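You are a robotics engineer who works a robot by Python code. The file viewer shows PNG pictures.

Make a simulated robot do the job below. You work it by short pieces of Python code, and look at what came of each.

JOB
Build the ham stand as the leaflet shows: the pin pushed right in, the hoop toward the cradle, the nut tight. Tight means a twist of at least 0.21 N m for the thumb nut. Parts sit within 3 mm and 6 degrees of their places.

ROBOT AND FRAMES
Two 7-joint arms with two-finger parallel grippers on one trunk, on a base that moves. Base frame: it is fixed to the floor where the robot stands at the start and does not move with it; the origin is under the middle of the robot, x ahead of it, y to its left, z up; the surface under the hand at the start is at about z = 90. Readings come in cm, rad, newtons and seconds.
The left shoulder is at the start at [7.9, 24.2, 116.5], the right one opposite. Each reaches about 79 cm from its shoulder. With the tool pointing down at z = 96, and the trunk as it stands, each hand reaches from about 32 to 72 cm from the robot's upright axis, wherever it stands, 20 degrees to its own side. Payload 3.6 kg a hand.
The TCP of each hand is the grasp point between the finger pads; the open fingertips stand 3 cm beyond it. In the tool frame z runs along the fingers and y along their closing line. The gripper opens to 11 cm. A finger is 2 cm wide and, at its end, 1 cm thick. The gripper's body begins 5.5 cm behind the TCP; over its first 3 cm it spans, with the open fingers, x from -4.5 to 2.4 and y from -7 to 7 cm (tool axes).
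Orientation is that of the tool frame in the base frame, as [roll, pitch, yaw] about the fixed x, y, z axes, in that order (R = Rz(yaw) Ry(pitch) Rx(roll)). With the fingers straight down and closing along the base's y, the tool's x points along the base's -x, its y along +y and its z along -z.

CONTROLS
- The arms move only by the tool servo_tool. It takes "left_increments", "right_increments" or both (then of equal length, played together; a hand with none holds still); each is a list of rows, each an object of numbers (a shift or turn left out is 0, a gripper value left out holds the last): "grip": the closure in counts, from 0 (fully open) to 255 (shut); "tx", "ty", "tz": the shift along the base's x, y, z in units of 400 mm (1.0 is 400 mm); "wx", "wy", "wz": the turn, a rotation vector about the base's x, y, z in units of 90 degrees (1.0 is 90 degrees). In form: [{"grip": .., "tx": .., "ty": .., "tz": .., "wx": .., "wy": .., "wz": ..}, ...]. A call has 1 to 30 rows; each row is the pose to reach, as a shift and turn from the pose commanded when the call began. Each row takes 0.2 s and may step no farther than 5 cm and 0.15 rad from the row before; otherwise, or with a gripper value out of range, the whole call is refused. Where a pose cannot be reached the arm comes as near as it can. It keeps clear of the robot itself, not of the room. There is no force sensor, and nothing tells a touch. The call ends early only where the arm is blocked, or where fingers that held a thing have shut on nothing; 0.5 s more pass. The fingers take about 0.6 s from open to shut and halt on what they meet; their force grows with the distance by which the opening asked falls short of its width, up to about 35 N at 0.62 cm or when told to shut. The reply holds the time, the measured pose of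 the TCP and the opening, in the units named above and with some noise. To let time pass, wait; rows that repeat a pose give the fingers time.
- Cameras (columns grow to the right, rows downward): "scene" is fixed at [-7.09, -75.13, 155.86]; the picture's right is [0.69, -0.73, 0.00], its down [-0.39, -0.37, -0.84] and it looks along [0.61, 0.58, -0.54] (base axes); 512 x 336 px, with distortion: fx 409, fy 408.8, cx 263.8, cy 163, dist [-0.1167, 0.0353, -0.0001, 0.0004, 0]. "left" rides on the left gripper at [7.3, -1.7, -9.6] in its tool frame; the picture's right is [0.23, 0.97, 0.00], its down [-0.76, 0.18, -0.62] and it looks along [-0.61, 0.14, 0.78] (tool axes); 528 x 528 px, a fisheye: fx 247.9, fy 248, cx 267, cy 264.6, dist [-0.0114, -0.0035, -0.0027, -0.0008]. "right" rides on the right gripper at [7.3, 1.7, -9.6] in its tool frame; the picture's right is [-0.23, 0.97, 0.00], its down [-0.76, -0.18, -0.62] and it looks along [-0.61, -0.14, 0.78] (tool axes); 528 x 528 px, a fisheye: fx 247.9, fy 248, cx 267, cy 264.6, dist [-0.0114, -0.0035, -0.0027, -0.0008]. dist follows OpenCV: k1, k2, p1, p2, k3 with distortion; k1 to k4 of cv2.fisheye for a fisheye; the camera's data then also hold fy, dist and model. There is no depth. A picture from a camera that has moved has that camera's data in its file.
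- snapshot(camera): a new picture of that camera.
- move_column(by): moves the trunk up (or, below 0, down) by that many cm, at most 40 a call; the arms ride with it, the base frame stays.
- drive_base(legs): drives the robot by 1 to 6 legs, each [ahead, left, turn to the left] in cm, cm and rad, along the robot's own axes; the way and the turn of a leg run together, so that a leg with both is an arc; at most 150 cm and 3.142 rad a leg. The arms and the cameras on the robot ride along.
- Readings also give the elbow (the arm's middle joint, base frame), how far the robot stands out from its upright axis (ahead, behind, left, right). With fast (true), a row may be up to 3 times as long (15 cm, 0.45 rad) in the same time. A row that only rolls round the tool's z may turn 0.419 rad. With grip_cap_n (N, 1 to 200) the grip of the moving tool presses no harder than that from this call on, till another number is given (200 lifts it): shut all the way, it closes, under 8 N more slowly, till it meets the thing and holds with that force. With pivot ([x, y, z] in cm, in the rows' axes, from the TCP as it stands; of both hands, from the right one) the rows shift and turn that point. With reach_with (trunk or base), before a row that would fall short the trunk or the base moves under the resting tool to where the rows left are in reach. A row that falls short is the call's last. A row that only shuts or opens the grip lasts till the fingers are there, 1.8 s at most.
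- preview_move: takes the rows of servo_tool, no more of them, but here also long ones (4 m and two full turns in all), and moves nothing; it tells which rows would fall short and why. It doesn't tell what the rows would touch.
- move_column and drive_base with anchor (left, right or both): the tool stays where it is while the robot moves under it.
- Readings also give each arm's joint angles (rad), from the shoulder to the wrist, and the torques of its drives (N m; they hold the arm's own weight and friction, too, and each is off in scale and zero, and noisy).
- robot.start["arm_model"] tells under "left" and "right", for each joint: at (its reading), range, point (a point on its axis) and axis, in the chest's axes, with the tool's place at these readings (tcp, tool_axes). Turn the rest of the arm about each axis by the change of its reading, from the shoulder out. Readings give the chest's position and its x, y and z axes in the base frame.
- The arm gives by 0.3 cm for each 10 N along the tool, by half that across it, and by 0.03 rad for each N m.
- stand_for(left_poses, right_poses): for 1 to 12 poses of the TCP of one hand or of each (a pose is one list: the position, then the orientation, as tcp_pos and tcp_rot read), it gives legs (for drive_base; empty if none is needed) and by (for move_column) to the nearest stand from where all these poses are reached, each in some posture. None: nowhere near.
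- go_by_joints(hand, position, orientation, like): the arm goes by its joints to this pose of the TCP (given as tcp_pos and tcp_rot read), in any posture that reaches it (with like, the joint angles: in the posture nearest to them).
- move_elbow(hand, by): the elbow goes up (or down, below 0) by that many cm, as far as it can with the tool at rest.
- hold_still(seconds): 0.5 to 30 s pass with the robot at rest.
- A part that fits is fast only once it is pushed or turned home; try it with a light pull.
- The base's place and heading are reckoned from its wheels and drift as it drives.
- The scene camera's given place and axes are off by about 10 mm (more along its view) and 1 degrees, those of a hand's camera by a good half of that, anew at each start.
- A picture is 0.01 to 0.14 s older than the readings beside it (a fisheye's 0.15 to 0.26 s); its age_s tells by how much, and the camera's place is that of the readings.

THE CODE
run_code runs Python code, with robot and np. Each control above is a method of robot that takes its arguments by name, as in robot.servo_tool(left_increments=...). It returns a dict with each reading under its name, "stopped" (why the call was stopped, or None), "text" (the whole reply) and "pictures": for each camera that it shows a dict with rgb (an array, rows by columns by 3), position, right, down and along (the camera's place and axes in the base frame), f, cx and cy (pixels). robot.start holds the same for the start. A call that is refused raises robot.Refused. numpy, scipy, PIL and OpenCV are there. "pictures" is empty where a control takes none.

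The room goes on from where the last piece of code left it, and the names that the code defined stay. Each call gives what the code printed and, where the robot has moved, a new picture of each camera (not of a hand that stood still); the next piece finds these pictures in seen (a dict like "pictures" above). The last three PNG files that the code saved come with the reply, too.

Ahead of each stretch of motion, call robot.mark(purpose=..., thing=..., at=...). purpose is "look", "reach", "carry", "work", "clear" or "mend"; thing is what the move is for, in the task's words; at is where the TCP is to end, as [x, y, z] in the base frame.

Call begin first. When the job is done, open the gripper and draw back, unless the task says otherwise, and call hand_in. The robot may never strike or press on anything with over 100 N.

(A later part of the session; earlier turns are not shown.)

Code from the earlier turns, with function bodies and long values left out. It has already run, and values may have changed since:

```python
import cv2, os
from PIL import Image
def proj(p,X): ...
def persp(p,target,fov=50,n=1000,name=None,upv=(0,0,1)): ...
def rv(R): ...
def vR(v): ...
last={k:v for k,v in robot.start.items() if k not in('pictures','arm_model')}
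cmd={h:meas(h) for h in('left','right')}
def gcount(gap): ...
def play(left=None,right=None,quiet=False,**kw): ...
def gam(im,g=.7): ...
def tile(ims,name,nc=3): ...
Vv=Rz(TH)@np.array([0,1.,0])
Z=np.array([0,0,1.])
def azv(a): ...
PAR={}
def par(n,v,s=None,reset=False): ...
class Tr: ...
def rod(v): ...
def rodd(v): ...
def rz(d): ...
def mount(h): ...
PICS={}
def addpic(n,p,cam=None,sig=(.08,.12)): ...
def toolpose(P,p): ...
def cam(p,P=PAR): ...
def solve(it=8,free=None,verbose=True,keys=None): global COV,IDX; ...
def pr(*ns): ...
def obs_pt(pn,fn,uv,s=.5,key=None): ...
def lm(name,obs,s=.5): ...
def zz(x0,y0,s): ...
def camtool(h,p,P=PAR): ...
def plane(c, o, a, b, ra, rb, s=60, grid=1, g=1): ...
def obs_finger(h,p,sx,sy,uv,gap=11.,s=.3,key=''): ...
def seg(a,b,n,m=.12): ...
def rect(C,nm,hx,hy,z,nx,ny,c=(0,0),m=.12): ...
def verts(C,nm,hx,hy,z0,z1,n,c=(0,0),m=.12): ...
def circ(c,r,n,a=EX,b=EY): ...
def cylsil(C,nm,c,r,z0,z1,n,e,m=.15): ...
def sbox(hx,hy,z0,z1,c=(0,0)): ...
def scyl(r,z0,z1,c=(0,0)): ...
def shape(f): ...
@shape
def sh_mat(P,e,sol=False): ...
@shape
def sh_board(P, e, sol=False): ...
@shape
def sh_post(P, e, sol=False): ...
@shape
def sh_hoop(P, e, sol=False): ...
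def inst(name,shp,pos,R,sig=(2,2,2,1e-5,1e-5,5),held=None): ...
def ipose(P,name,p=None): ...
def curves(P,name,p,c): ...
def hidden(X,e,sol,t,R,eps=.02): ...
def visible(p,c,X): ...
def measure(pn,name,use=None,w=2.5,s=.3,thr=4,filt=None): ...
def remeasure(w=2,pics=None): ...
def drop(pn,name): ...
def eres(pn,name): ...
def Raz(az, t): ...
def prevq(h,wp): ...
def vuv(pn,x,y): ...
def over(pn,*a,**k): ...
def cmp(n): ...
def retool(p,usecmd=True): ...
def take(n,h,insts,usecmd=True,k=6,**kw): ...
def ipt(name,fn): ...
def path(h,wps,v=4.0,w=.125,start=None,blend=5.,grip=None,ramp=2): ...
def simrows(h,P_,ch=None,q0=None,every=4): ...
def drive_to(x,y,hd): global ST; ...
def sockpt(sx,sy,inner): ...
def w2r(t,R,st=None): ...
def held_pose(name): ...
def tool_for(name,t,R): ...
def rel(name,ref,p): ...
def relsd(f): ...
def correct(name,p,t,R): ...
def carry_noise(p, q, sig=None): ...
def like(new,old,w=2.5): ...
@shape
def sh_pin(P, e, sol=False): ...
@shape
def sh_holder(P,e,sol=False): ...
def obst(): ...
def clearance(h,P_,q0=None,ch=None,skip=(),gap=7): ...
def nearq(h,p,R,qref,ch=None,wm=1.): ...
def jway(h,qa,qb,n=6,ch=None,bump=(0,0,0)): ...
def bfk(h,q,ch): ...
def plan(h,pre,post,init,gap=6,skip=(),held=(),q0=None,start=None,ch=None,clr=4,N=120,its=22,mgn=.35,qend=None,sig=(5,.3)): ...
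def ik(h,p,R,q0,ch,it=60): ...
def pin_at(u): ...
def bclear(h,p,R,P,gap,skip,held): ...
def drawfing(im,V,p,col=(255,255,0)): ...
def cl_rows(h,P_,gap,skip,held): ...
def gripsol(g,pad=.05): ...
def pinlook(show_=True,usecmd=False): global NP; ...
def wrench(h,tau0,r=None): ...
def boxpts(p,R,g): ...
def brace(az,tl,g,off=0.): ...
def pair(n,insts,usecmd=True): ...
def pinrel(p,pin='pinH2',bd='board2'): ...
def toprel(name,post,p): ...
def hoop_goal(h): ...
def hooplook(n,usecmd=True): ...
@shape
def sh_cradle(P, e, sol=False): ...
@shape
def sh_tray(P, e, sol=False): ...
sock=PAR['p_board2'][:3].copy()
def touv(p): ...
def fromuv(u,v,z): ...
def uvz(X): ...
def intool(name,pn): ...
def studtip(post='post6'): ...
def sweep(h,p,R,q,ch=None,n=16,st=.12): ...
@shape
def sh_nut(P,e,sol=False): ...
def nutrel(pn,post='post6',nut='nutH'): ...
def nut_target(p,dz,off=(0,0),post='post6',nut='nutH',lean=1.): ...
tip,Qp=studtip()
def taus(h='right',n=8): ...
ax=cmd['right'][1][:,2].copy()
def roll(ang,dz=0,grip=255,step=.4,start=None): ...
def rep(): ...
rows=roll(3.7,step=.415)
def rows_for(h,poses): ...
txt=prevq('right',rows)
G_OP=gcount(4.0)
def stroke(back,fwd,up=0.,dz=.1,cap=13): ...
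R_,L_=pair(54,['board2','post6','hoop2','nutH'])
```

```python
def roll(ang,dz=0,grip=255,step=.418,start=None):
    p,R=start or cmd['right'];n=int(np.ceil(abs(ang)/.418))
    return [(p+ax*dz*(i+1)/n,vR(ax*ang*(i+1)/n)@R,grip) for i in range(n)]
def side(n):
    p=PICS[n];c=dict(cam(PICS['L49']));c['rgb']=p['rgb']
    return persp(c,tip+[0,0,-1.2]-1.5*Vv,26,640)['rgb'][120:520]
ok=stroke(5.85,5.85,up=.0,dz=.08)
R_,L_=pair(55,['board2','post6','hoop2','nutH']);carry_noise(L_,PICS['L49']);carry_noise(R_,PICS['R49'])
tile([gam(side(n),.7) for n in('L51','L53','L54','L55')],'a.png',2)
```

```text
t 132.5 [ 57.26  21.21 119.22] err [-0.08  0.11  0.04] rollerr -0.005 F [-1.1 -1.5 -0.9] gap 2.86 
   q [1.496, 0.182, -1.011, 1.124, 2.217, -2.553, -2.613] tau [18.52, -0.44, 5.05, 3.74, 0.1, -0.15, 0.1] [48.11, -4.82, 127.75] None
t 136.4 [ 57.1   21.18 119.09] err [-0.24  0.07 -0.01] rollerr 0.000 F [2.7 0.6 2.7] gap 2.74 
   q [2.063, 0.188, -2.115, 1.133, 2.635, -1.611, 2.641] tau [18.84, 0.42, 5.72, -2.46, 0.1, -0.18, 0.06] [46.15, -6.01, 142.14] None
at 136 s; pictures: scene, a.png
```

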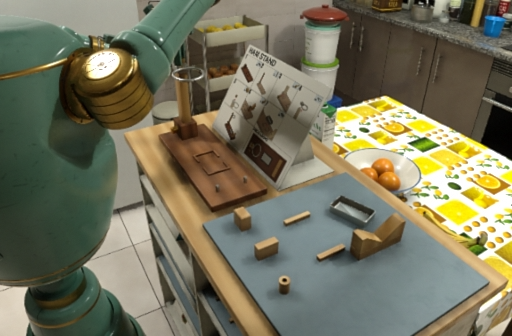

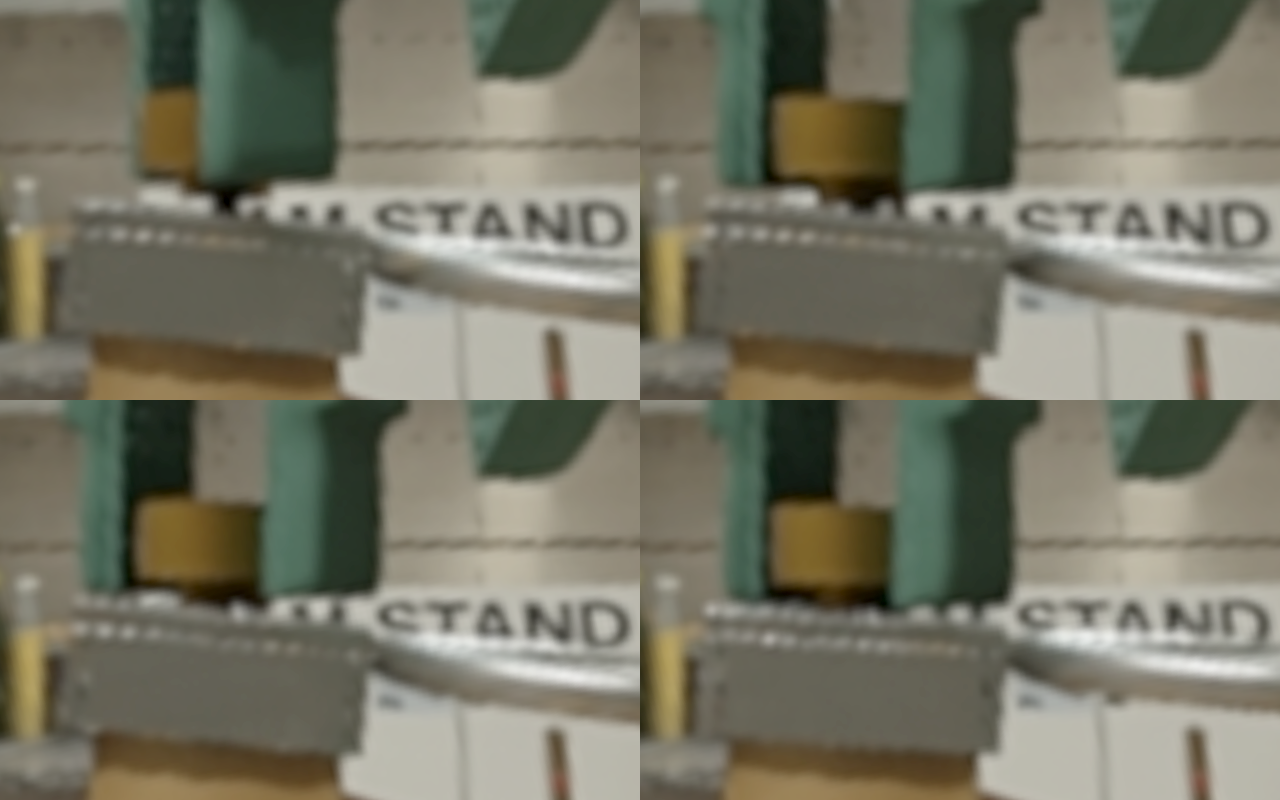

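```python
def captilt(n):
    # slope of the cap's lower edge and of the post's sides in the rectified side view
    p=PICS[n];c=dict(cam(PICS['L49']));c['rgb']=p['rgb'];a,Q=ipose(PAR,'board2')
    ys=np.arange(-1.7,1.2,.1);zs=np.arange(20.9,22.3,.01)
    X=a+(-1.67)*Q[:,0]+ys[:,None,None]*Q[:,1]+zs[None,:,None]*Z
    uv=proj(c,X.reshape(-1,3)).reshape(len(ys),len(zs),2).astype(np.float32)
    im=cv2.remap(p['rgb'].astype(np.float32),uv[...,0],uv[...,1],cv2.INTER_CUBIC);b=im[...,2]
    e=[]
    for r in b:
        lo,hi=r[10:25].mean(),r[-20:].mean();e.append(zs[-1]-.01*np.clip((r[20:]-lo)/(hi-lo),0,1).sum())
    k=np.polyfit(ys,e,1);return np.degrees(k[0]).round(2),np.polyval(k,-.3).round(3)
for n in('L49','L51','L53','L54','L55'):print(n,captilt(n))
def windback(back,up=0.,cap=13):
    p,R=cmd['right'];p=p-ax*up
    r1=[(p,R,G_OP)]+roll(-back,0,G_OP,start=(p,R))
    txt=prevq('right',r1)
    if 'every row' not in txt: print(txt);return False
    play(right=r1+[r1[-1][:2]+(255,)],grip_cap_n=cap,quiet=True);rep();return not last['stopped']
def lpic(n):
    p=take('L%d'%n,'left',['board2','post6','hoop2'],False,k=10);carry_noise(p,PICS['L49']);print(n,captilt('L%d'%n))
if windback(5.85,.12):
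    lpic(56)
    play(right=roll(2.5,.04),quiet=True);rep();lpic(57)
    tile([gam(side(n),.7) for n in('L54','L55','L56','L57')],'a.png',2)
```

```text
L49 (np.float64(3.94), np.float64(21.665))
L51 (np.float64(9.33), np.float64(21.648))
L53 (np.float64(9.27), np.float64(21.649))
L54 (np.float64(10.53), np.float64(21.698))
L55 (np.float64(7.19), np.float64(21.631))
t 141.3 [ 57.17  21.13 119.45] err [-0.17  0.03  0.23] rollerr -0.001 F [ 1.1  1.8 -2.7] gap 2.93 
   q [1.477, 0.176, -0.974, 1.134, 2.215, -2.592, -2.581] tau [17.65, -1.22, 5.44, 3.16, -0.14, -0.09, 0.04] [47.76, -4.74, 127.28] None
56 (np.float64(11.03), np.float64(21.67))
t 143.5 [ 57.16  21.2  119.37] err [-0.18  0.1   0.19] rollerr 0.001 F [1.2 0.3 1. ] gap 2.96 
   q [1.756, 0.267, -1.524, 1.133, 2.332, -2.046, -0.396] tau [19.18, 0.13, 6.76, 1.1, -0.06, -0.1, 0.13] [48.63, -6.92, 134.61] None
57 (np.float64(7.21), np.float64(21.657))
at 143 s; pictures: scene, right, a.png
```

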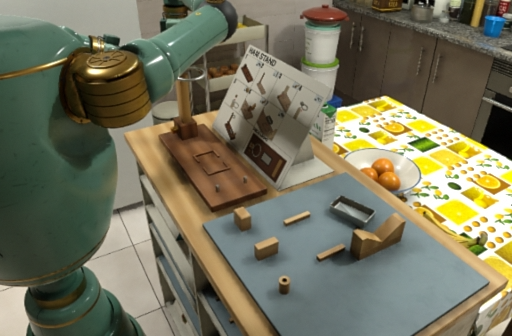

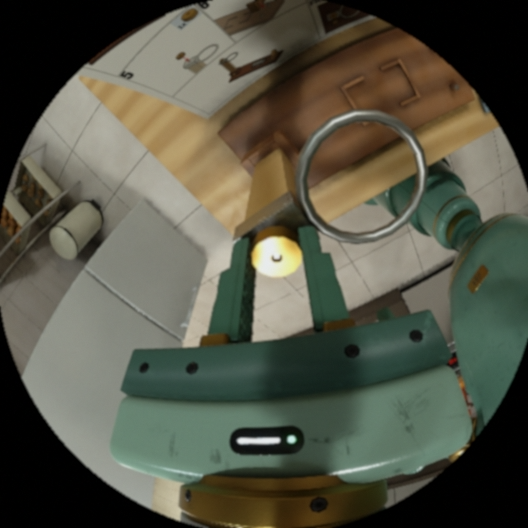

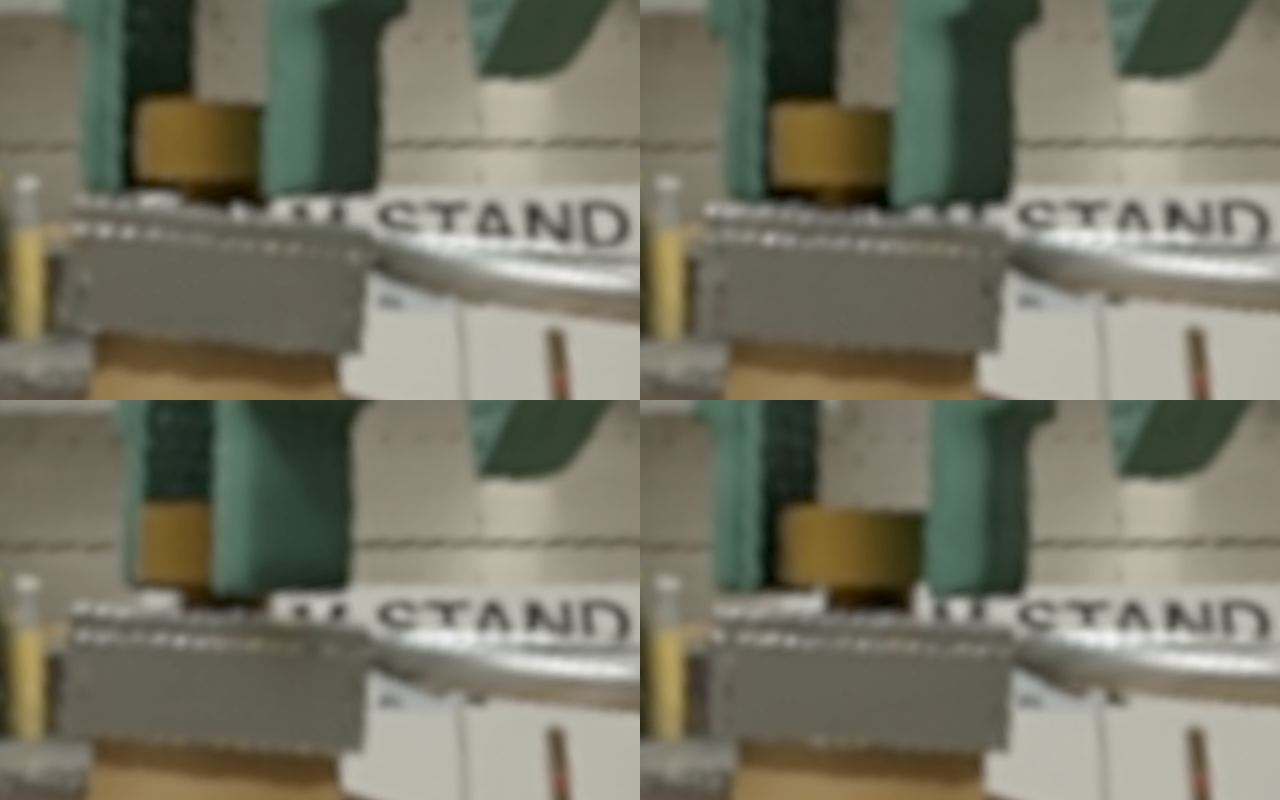

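```python
def strip(n,s=70):
    p=PICS[n];c=dict(cam(PICS['L49']));a,Q=ipose(PAR,'board2')
    ys=3.5-np.arange(int(16*s))/s;zs=25.6-np.arange(int(4.6*s))/s
    X=a+ys[None,:,None]*Q[:,1]+zs[:,None,None]*Z
    uv=proj(c,X.reshape(-1,3)).reshape(len(zs),len(ys),2).astype(np.float32)
    im=gam(cv2.remap(p['rgb'],uv[...,0],uv[...,1],cv2.INTER_CUBIC),.7).copy()
    for z in(22,23,24,25):
        r=int((25.6-z)*s)
        im[r,::6]=(255,0,0)
    return im
tile([strip(n) for n in('L51','L54','L56','L57')],'a.png',1)
print(PAR['d_post'])
```

```text
[ 2.562  3.971 22.914  2.724  0.495]
at 143 s; pictures: a.png
```

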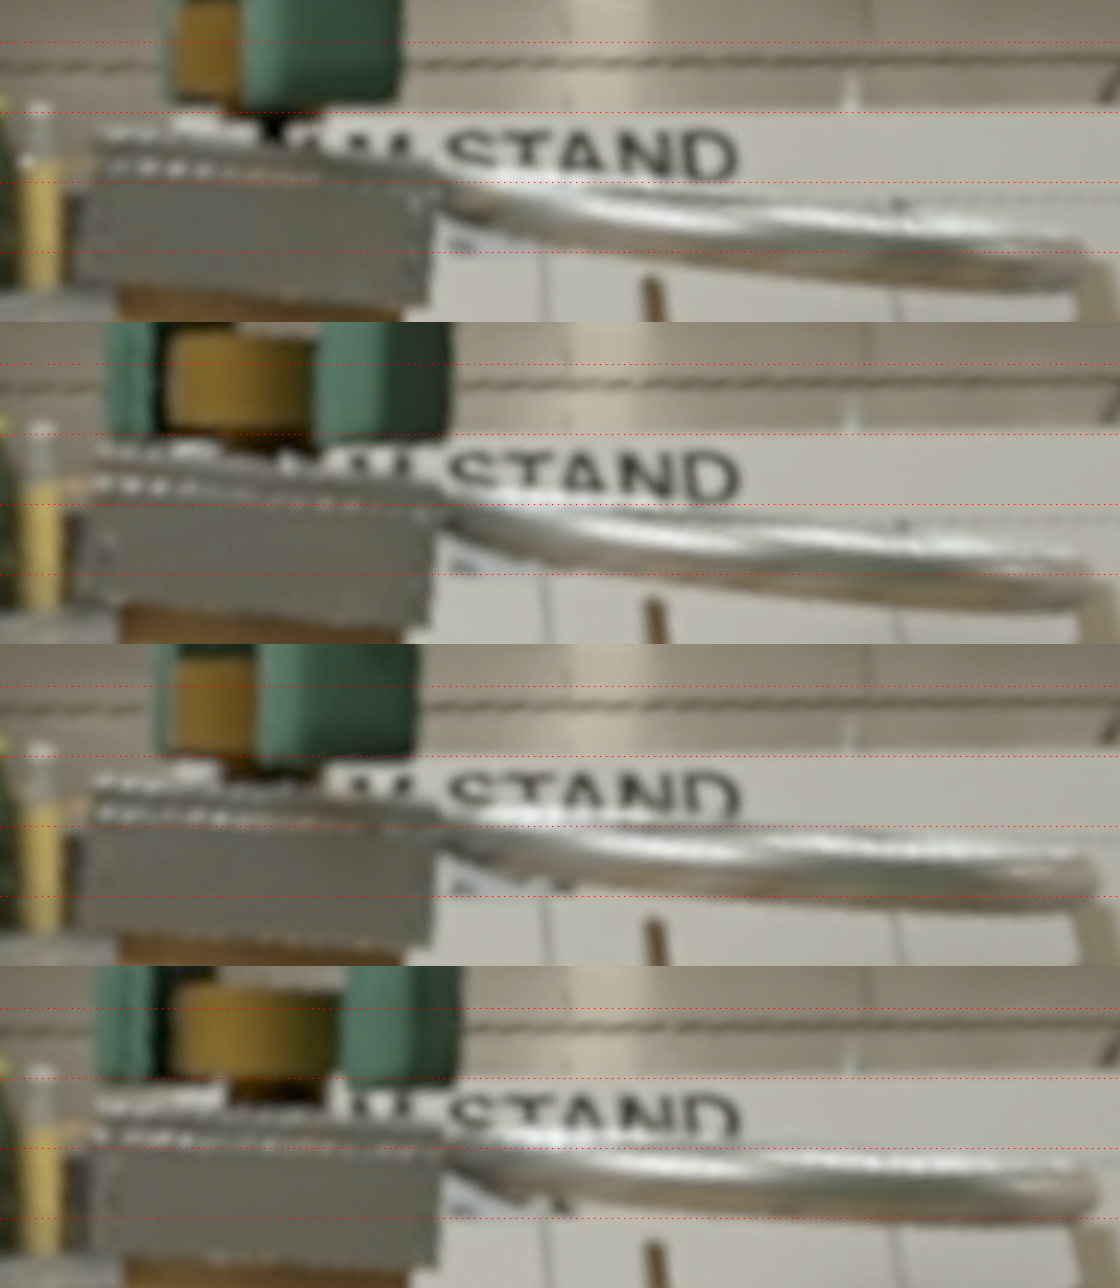

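```python
play(right=roll(3.34,.05),quiet=True);rep();lpic(58)
tile([strip(n) for n in('L56','L57','L58')],'a.png',1)
```

```text
t 145.7 [ 57.2   21.23 119.23] err [-0.14  0.12  0.1 ] rollerr 0.000 F [2.4 0.3 2.8] gap 2.95 
   q [2.047, 0.197, -2.084, 1.131, 2.618, -1.634, 2.648] tau [19.47, -0.78, 5.58, -2.0, 0.05, -0.24, 0.15] [46.32, -6.13, 141.46] None
58 (np.float64(3.3), np.float64(21.524))
at 146 s; pictures: scene, right, a.png
```

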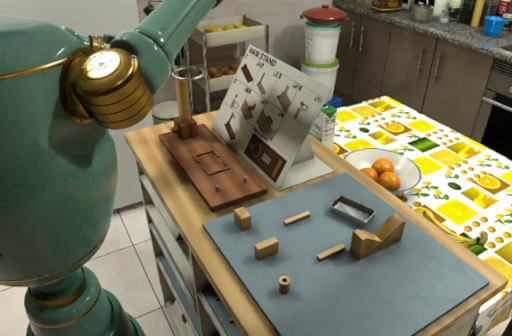

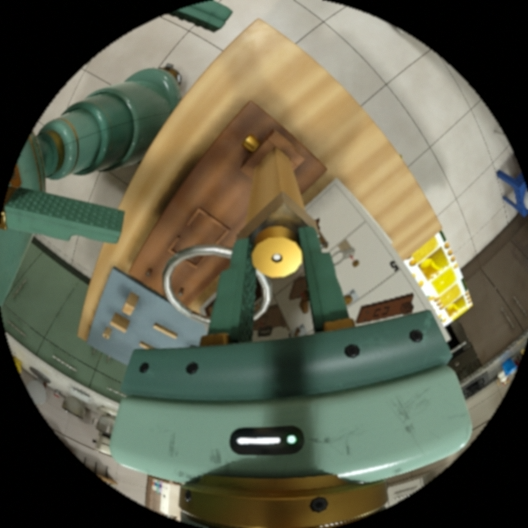

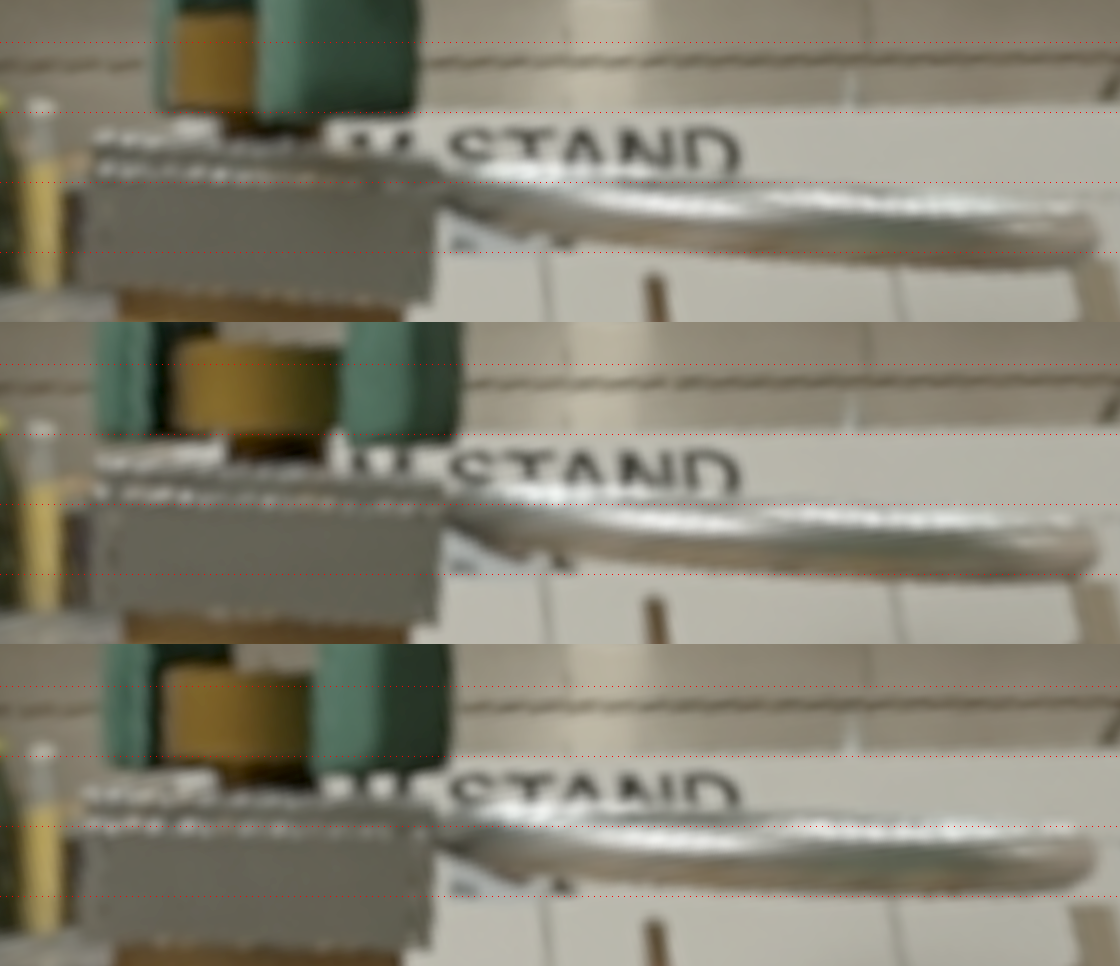

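```python
done=0
if windback(5.85,.0):
    for a_ in(1.67,.83,.83,.83,.83,.83):
        play(right=roll(a_,a_*.015),quiet=True);rep();done+=a_
        if last['right_joint torques'][6]>.22 or last['stopped']: break
print(done);lpic(59)
tile([strip(n) for n in('L57','L58','L59')],'a.png',1)
```

```text
t 150.6 [ 57.1   21.16 119.33] err [-0.24  0.05  0.2 ] rollerr -0.001 F [ 1.1  1.7 -2.5] gap 2.86 
   q [1.48, 0.178, -0.984, 1.133, 2.215, -2.581, -2.599] tau [17.85, -1.29, 5.38, 3.14, -0.15, -0.11, 0.05] [47.68, -4.75, 127.52] None
t 152.3 [ 57.07  21.12 119.29] err [-0.27  0.01  0.18] rollerr -0.002 F [ 1.2 -0.4 -1.3] gap 2.87 
   q [1.667, 0.258, -1.358, 1.136, 2.274, -2.185, -1.157] tau [18.55, -0.97, 5.64, 1.52, -0.18, -0.35, 0.13] [48.78, -6.55, 132.48] None
t 153.4 [ 57.27  21.23 119.07] err [-0.07  0.12 -0.03] rollerr -0.002 F [1.4 0.1 1.2] gap 2.84 
   q [1.759, 0.264, -1.529, 1.127, 2.335, -2.044, -0.414] tau [19.02, -0.03, 6.99, 0.52, -0.09, -0.2, 0.04] [48.42, -6.42, 134.57] None
t 154.3 [ 57.29  21.21 119.05] err [-0.05  0.1  -0.03] rollerr -0.002 F [1.  0.1 1.5] gap 2.88 
   q [1.845, 0.264, -1.693, 1.131, 2.4, -1.908, 0.333] tau [18.95, -0.53, 6.84, -0.12, 0.08, -0.19, 0.04] [48.27, -7.06, 136.86] None
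t 155.2 [ 57.31  21.23 119.06] err [-0.03  0.12 -0.01] rollerr 0.005 F [2.5 1.2 2.2] gap 2.9 
   q [1.95, 0.243, -1.887, 1.131, 2.498, -1.763, 1.066] tau [19.28, 0.54, 6.4, -1.43, 0.02, -0.01, 0.12] [47.67, -6.93, 139.15] None
t 156.5 [ 57.24  21.24 119.1 ] err [-0.1   0.13  0.04] rollerr 0.002 F [ 2.9  0.5 -0.3] gap 2.85 
   q [2.023, 0.213, -2.028, 1.134, 2.576, -1.667, 1.822] tau [17.98, 0.56, 5.09, -1.3, -0.05, -0.15, 0.13] [46.81, -6.48, 141.18] None
t 157.5 [ 57.16  21.38 119.07] err [-0.18  0.27  0.02] rollerr 0.001 F [ 3.2 -1.   1.7] gap 2.82 
   q [2.044, 0.195, -2.079, 1.127, 2.615, -1.639, 2.621] tau [18.44, 1.37, 5.27, -1.82, -0.17, -0.46, 0.03] [46.55, -6.01, 141.61] None
5.82
59 (np.float64(4.71), np.float64(21.646))
at 158 s; pictures: scene, a.png
```

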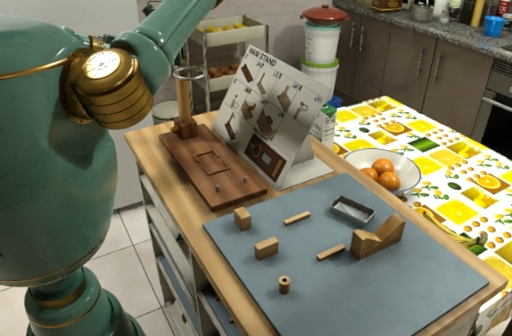

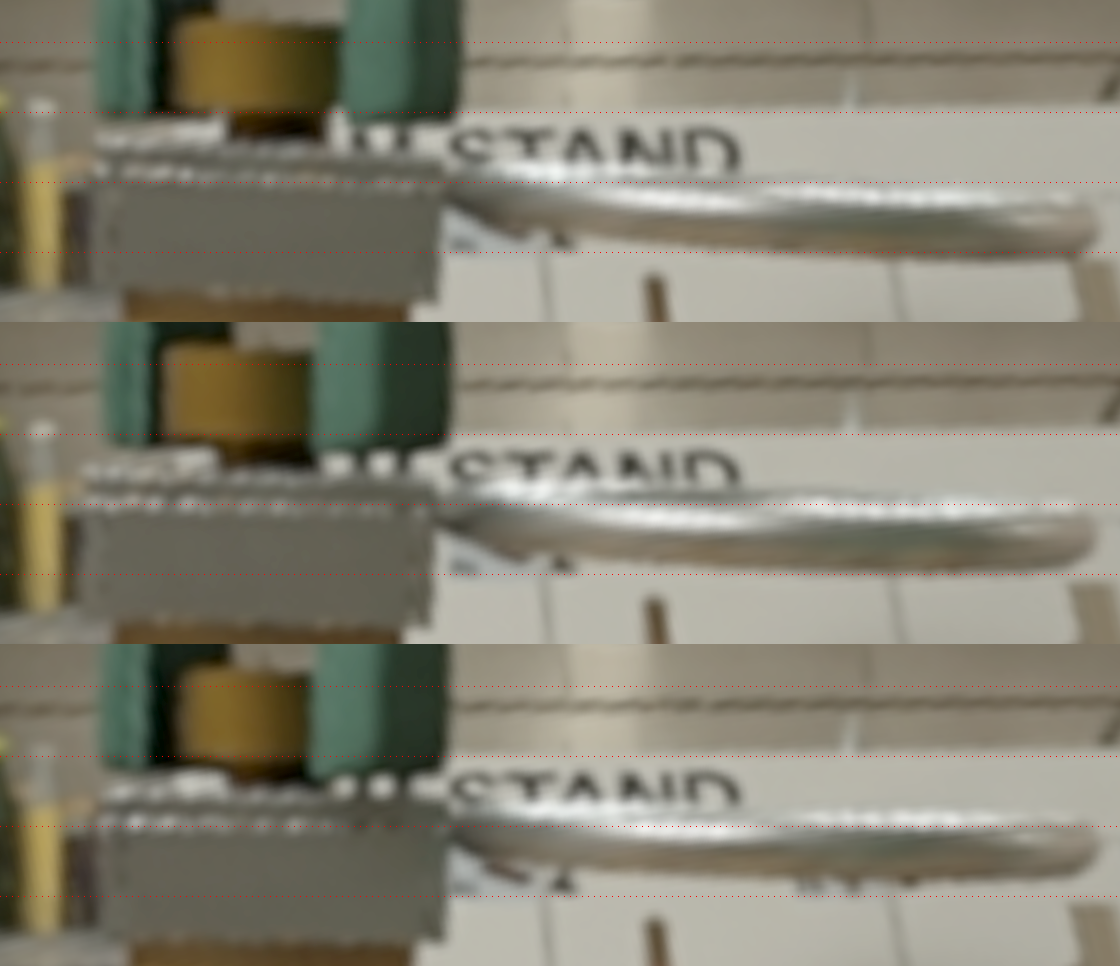

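```python
p=take('R59','right',['board2','post6','hoop2','nutH'],True,k=10)
def toolview(n,fov=22,sz=500):
    p=PICS[n];a,Q=toolpose(PAR,p);return gam(persp(cam(p),a+Q@[0,0,1.7],fov,sz,upv=Q[:,0])['rgb'],.9)
tile([toolview(n) for n in('R51','R53','R54','R55','R59')]+[cv2.resize(p['rgb'],(500,500))],'a.png',3)
tile([over('R55',sock+[0,0,8]-3*Vv,60,800,upv=Vv),over('R59',sock+[0,0,8]-3*Vv,60,800,upv=Vv)],'b.png',2)
def lv(n,tg,fov,sz=500):
    c=dict(cam(PICS['L49']));c['rgb']=PICS[n]['rgb'];return gam(persp(c,tg,fov,sz)['rgb'],.7)
A=PICS['L58']['rgb'].astype(int);B=PICS['L59']['rgb'].astype(int)
Image.fromarray(cv2.resize(np.clip(128+2*(B-A),0,255).astype(np.uint8)[:280,60:420][::-1,::-1],None,fx=3,fy=3)).save('c.png')
```

```text
at 158 s; pictures: a.png, b.png, c.png
```

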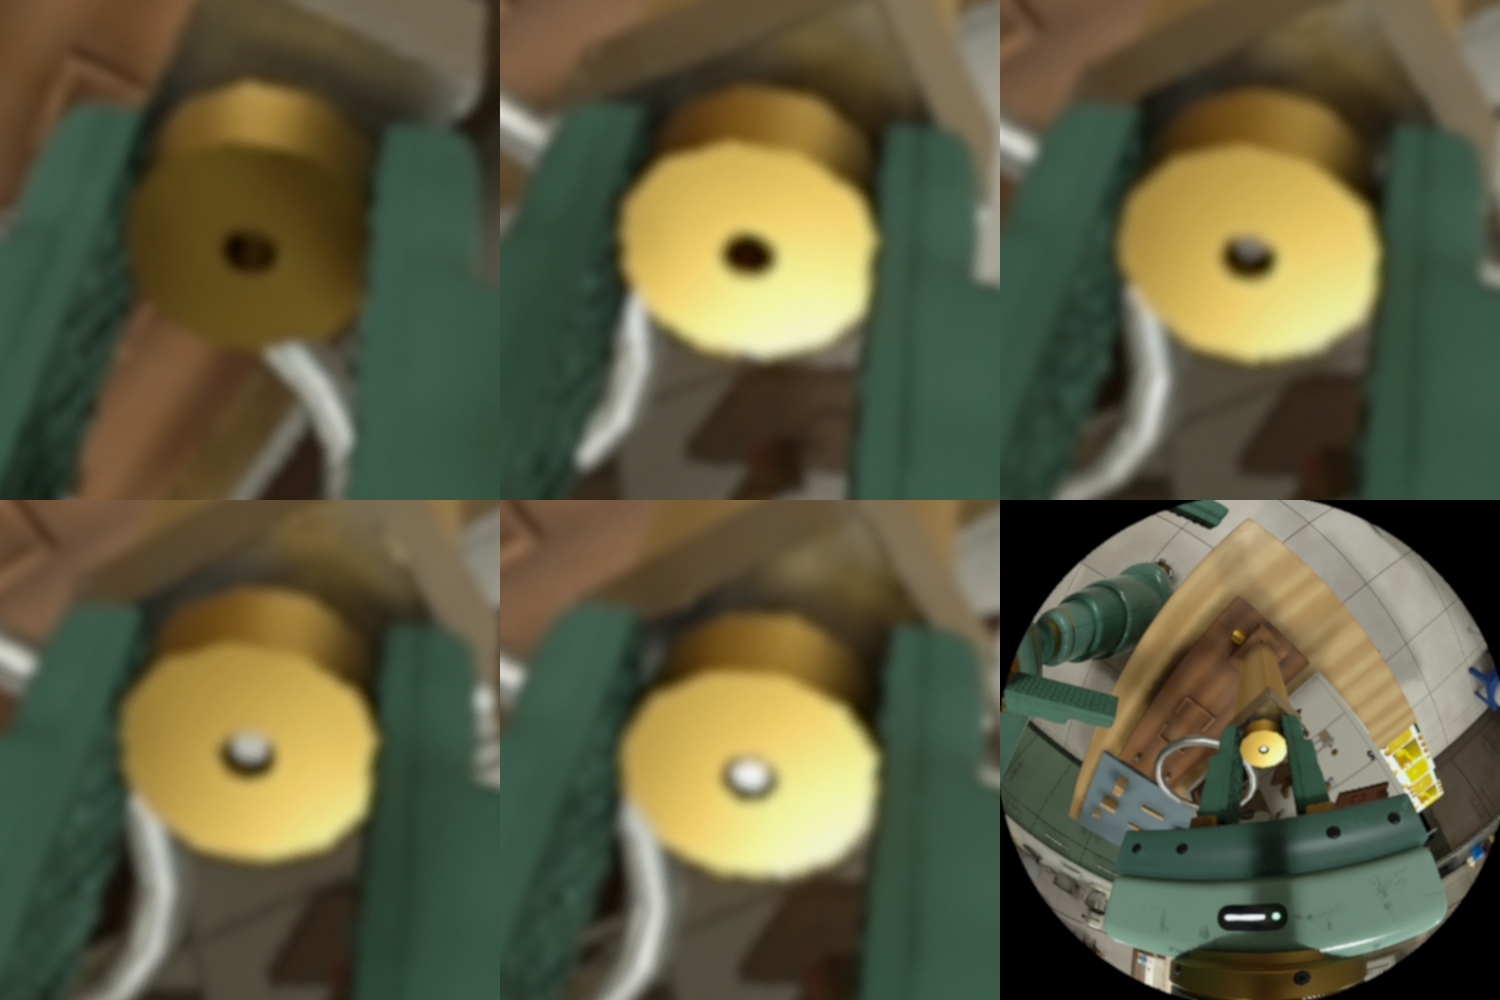

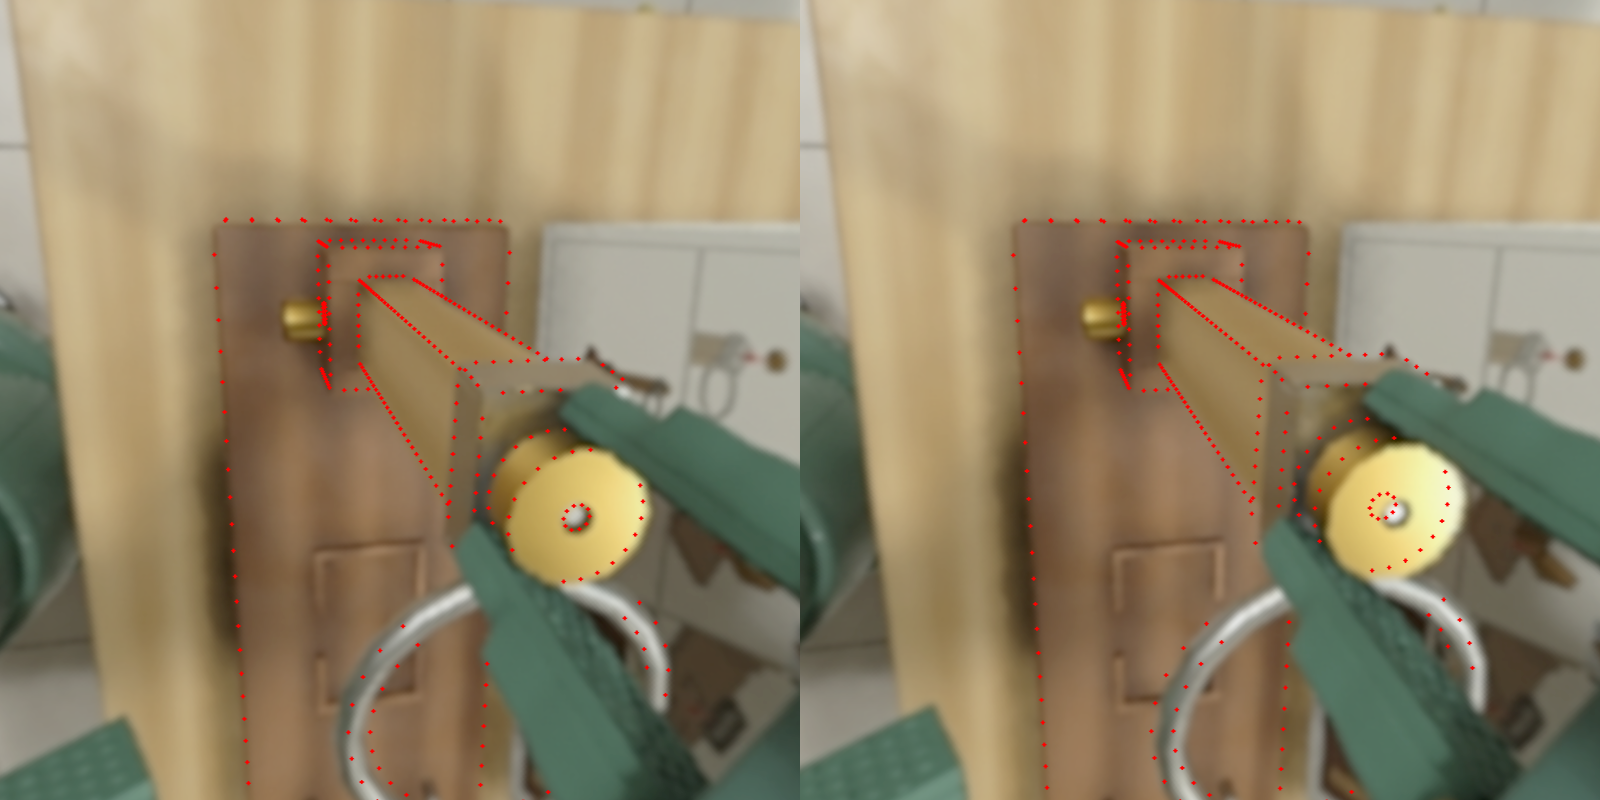

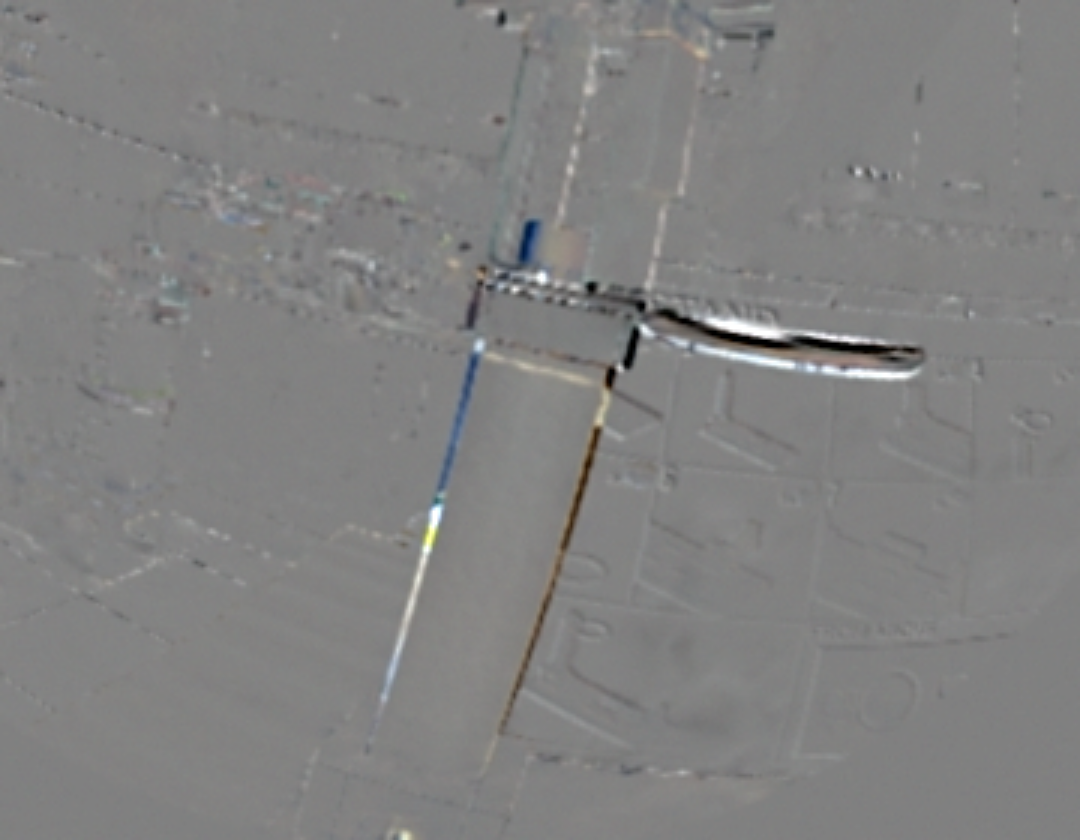

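```python
def nutfit(n,z=None,show=False):
    # nut's top outline in the tool frame: centre and the angle of its 12 corners
    p=PICS[n];c=cam(p);a,Q=toolpose(PAR,p);z=1.65 if z is None else z;ce=np.zeros(2)
    th=np.radians(np.arange(0,360,2.));rr=np.arange(1.1,1.9,.01);im=cv2.GaussianBlur(p['rgb'].astype(np.float32),(0,0),.5)
    for it in range(3):
        X=np.stack([ce[0]+np.cos(th)[:,None]*rr,ce[1]+np.sin(th)[:,None]*rr,np.full((len(th),len(rr)),z)],-1)@Q.T+a
        uv=proj(c,X.reshape(-1,3)).reshape(len(th),len(rr),2).astype(np.float32);pf=cv2.remap(im,uv[...,0],uv[...,1],cv2.INTER_CUBIC)
        g=np.linalg.norm(pf[:,8:]-pf[:,:-8],axis=2);w=np.clip(g-.8*g.max(1)[:,None],0,None);r=(w*rr[4:-4]).sum(1)/w.sum(1)
        A=np.c_[np.ones(len(th)),np.cos(th),np.sin(th),np.cos(12*th),np.sin(12*th)];wt=np.ones(len(th))
        for k in range(6):
            x=np.linalg.lstsq(A*wt[:,None],r*wt,rcond=None)[0];wt=1/np.sqrt(1+((r-A@x)/.03)**2)
        ce+=x[1:3]
    return dict(c=ce.round(3),r=round(x[0],3),amp=round(np.hypot(x[3],x[4]),3),ang=round(np.degrees(np.arctan2(x[4],x[3]))/12%30,1))
for n in('R51','R52','R53','R54','R55','R59'):print(n,nutfit(n))
p_,R0_=cmd['right']
r1=[(p_,R0_,G_OP)]+roll(-5.82,0,G_OP)
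print(prevq('right',r1))
play(right=r1,quiet=True);rep()
R_,L_=pair(60,['board2','post6','hoop2','nutH']);print(nutfit('R60'))
tile([strip(n) for n in('L56','L58','L59','L60')],'a.png',1)
tile([toolview(n) for n in('R51','R60')],'b.png',2)
```

```text
R51 {'c': array([ 0.08, -0.11]), 'r': np.float64(1.534), 'amp': np.float64(0.025), 'ang': np.float64(20.3)}
R52 {'c': array([ 0.043, -0.101]), 'r': np.float64(1.512), 'amp': np.float64(0.035), 'ang': np.float64(24.8)}
R53 {'c': array([-0.061, -0.019]), 'r': np.float64(1.501), 'amp': np.float64(0.017), 'ang': np.float64(23.0)}
R54 {'c': array([-0.106, -0.015]), 'r': np.float64(1.509), 'amp': np.float64(0.016), 'ang': np.float64(27.8)}
R55 {'c': array([-0.091, -0.026]), 'r': np.float64(1.514), 'amp': np.float64(0.017), 'ang': np.float64(23.4)}
R59 {'c': array([-0.403, -0.005]), 'r': np.float64(1.497), 'amp': np.float64(0.015), 'ang': np.float64(13.4)}
every row is in reach
t 161.2 [ 57.21  21.36 119.07] err [-0.13  0.25  0.02] rollerr -0.009 F [-0.4  0.4 -0.8] gap 4.06 
   q [1.482, 0.171, -0.986, 1.121, 2.211, -2.581, -2.611] tau [18.87, -1.11, 5.27, 3.42, 0.08, -0.01, 0.11] [47.92, -4.22, 127.68] None
{'c': array([-0.025, -0.173]), 'r': np.float64(1.532), 'amp': np.float64(0.018), 'ang': np.float64(15.3)}
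at 161 s; pictures: scene, right, a.png, b.png
```

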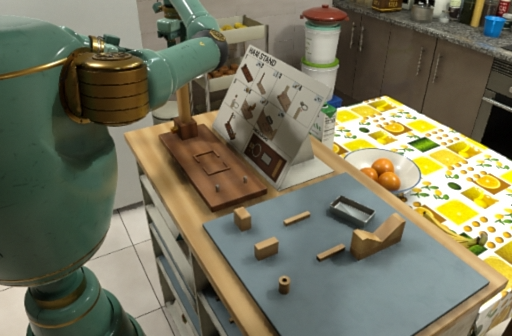

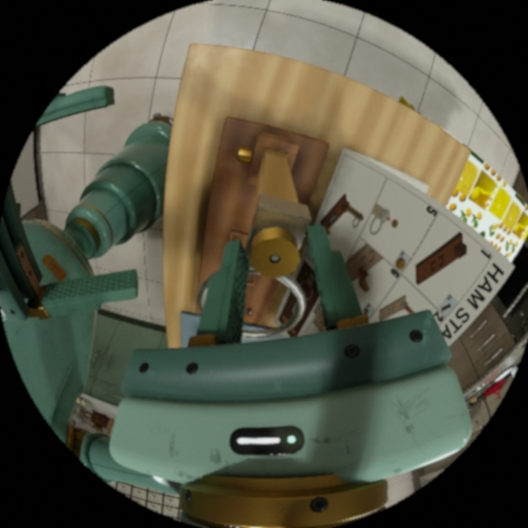

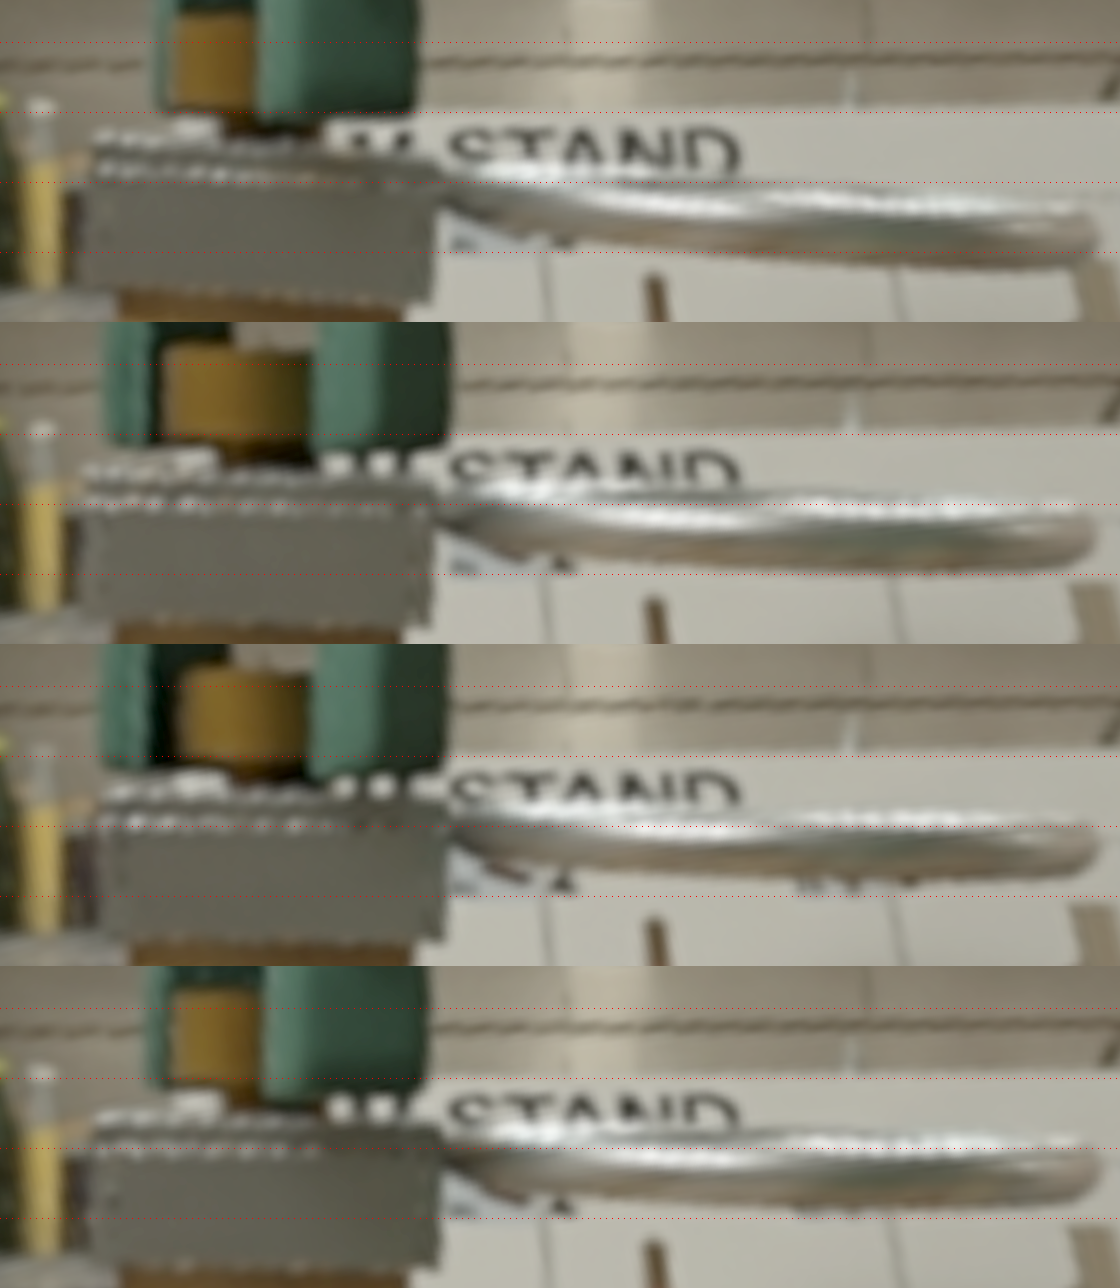

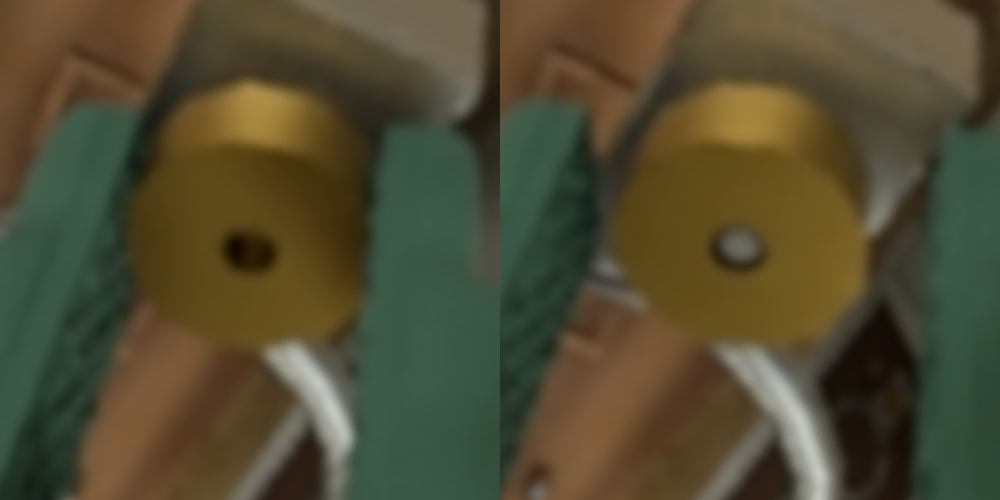

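```python
p_,R0_=cmd['right'];p_=p_-.09*R0_[:,1]-.03*R0_[:,0]
R1_=vR(ax*.41)@R0_
play(right=[(p_,vR(ax*.14)@R0_,G_OP),(p_,R1_,gcount(3.6)),(p_,R1_,255)],grip_cap_n=18,quiet=True);rep()
take('R61','right',['board2','post6','hoop2','nutH'],True,k=10);print(nutfit('R61'))
play(right=roll(.25,.005),quiet=True);rep()
R_,L_=pair(62,['board2','post6','hoop2','nutH']);print(nutfit('R62'))
tile([strip(n) for n in('L60','L62')],'a.png',1)
tile([toolview(n) for n in('R60','R61','R62')],'b.png',3)
```

```text
t 162.7 [ 57.21  21.25 119.23] err [-0.05  0.19  0.19] rollerr 0.003 F [-0.4 -0.5 -1.7] gap 2.73 
   q [1.527, 0.206, -1.086, 1.133, 2.218, -2.461, -2.255] tau [18.0, -0.3, 5.42, 3.37, 0.02, -0.1, 0.06] [48.42, -5.39, 128.49] None
{'c': array([-0.041, -0.001]), 'r': np.float64(1.445), 'amp': np.float64(0.022), 'ang': np.float64(27.5)}
t 163.3 [ 57.    21.18 119.26] err [-0.26  0.12  0.22] rollerr -0.010 F [ 0.2 -0.1 -1.8] gap 2.82 
   q [1.555, 0.22, -1.143, 1.14, 2.224, -2.402, -2.047] tau [18.28, 0.04, 5.45, 2.69, -0.01, -0.05, 0.36] [48.58, -5.54, 129.36] None
{'c': array([ 0.096, -0.018]), 'r': np.float64(1.451), 'amp': np.float64(0.013), 'ang': np.float64(20.5)}
at 163 s; pictures: scene, right, a.png, b.png
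```

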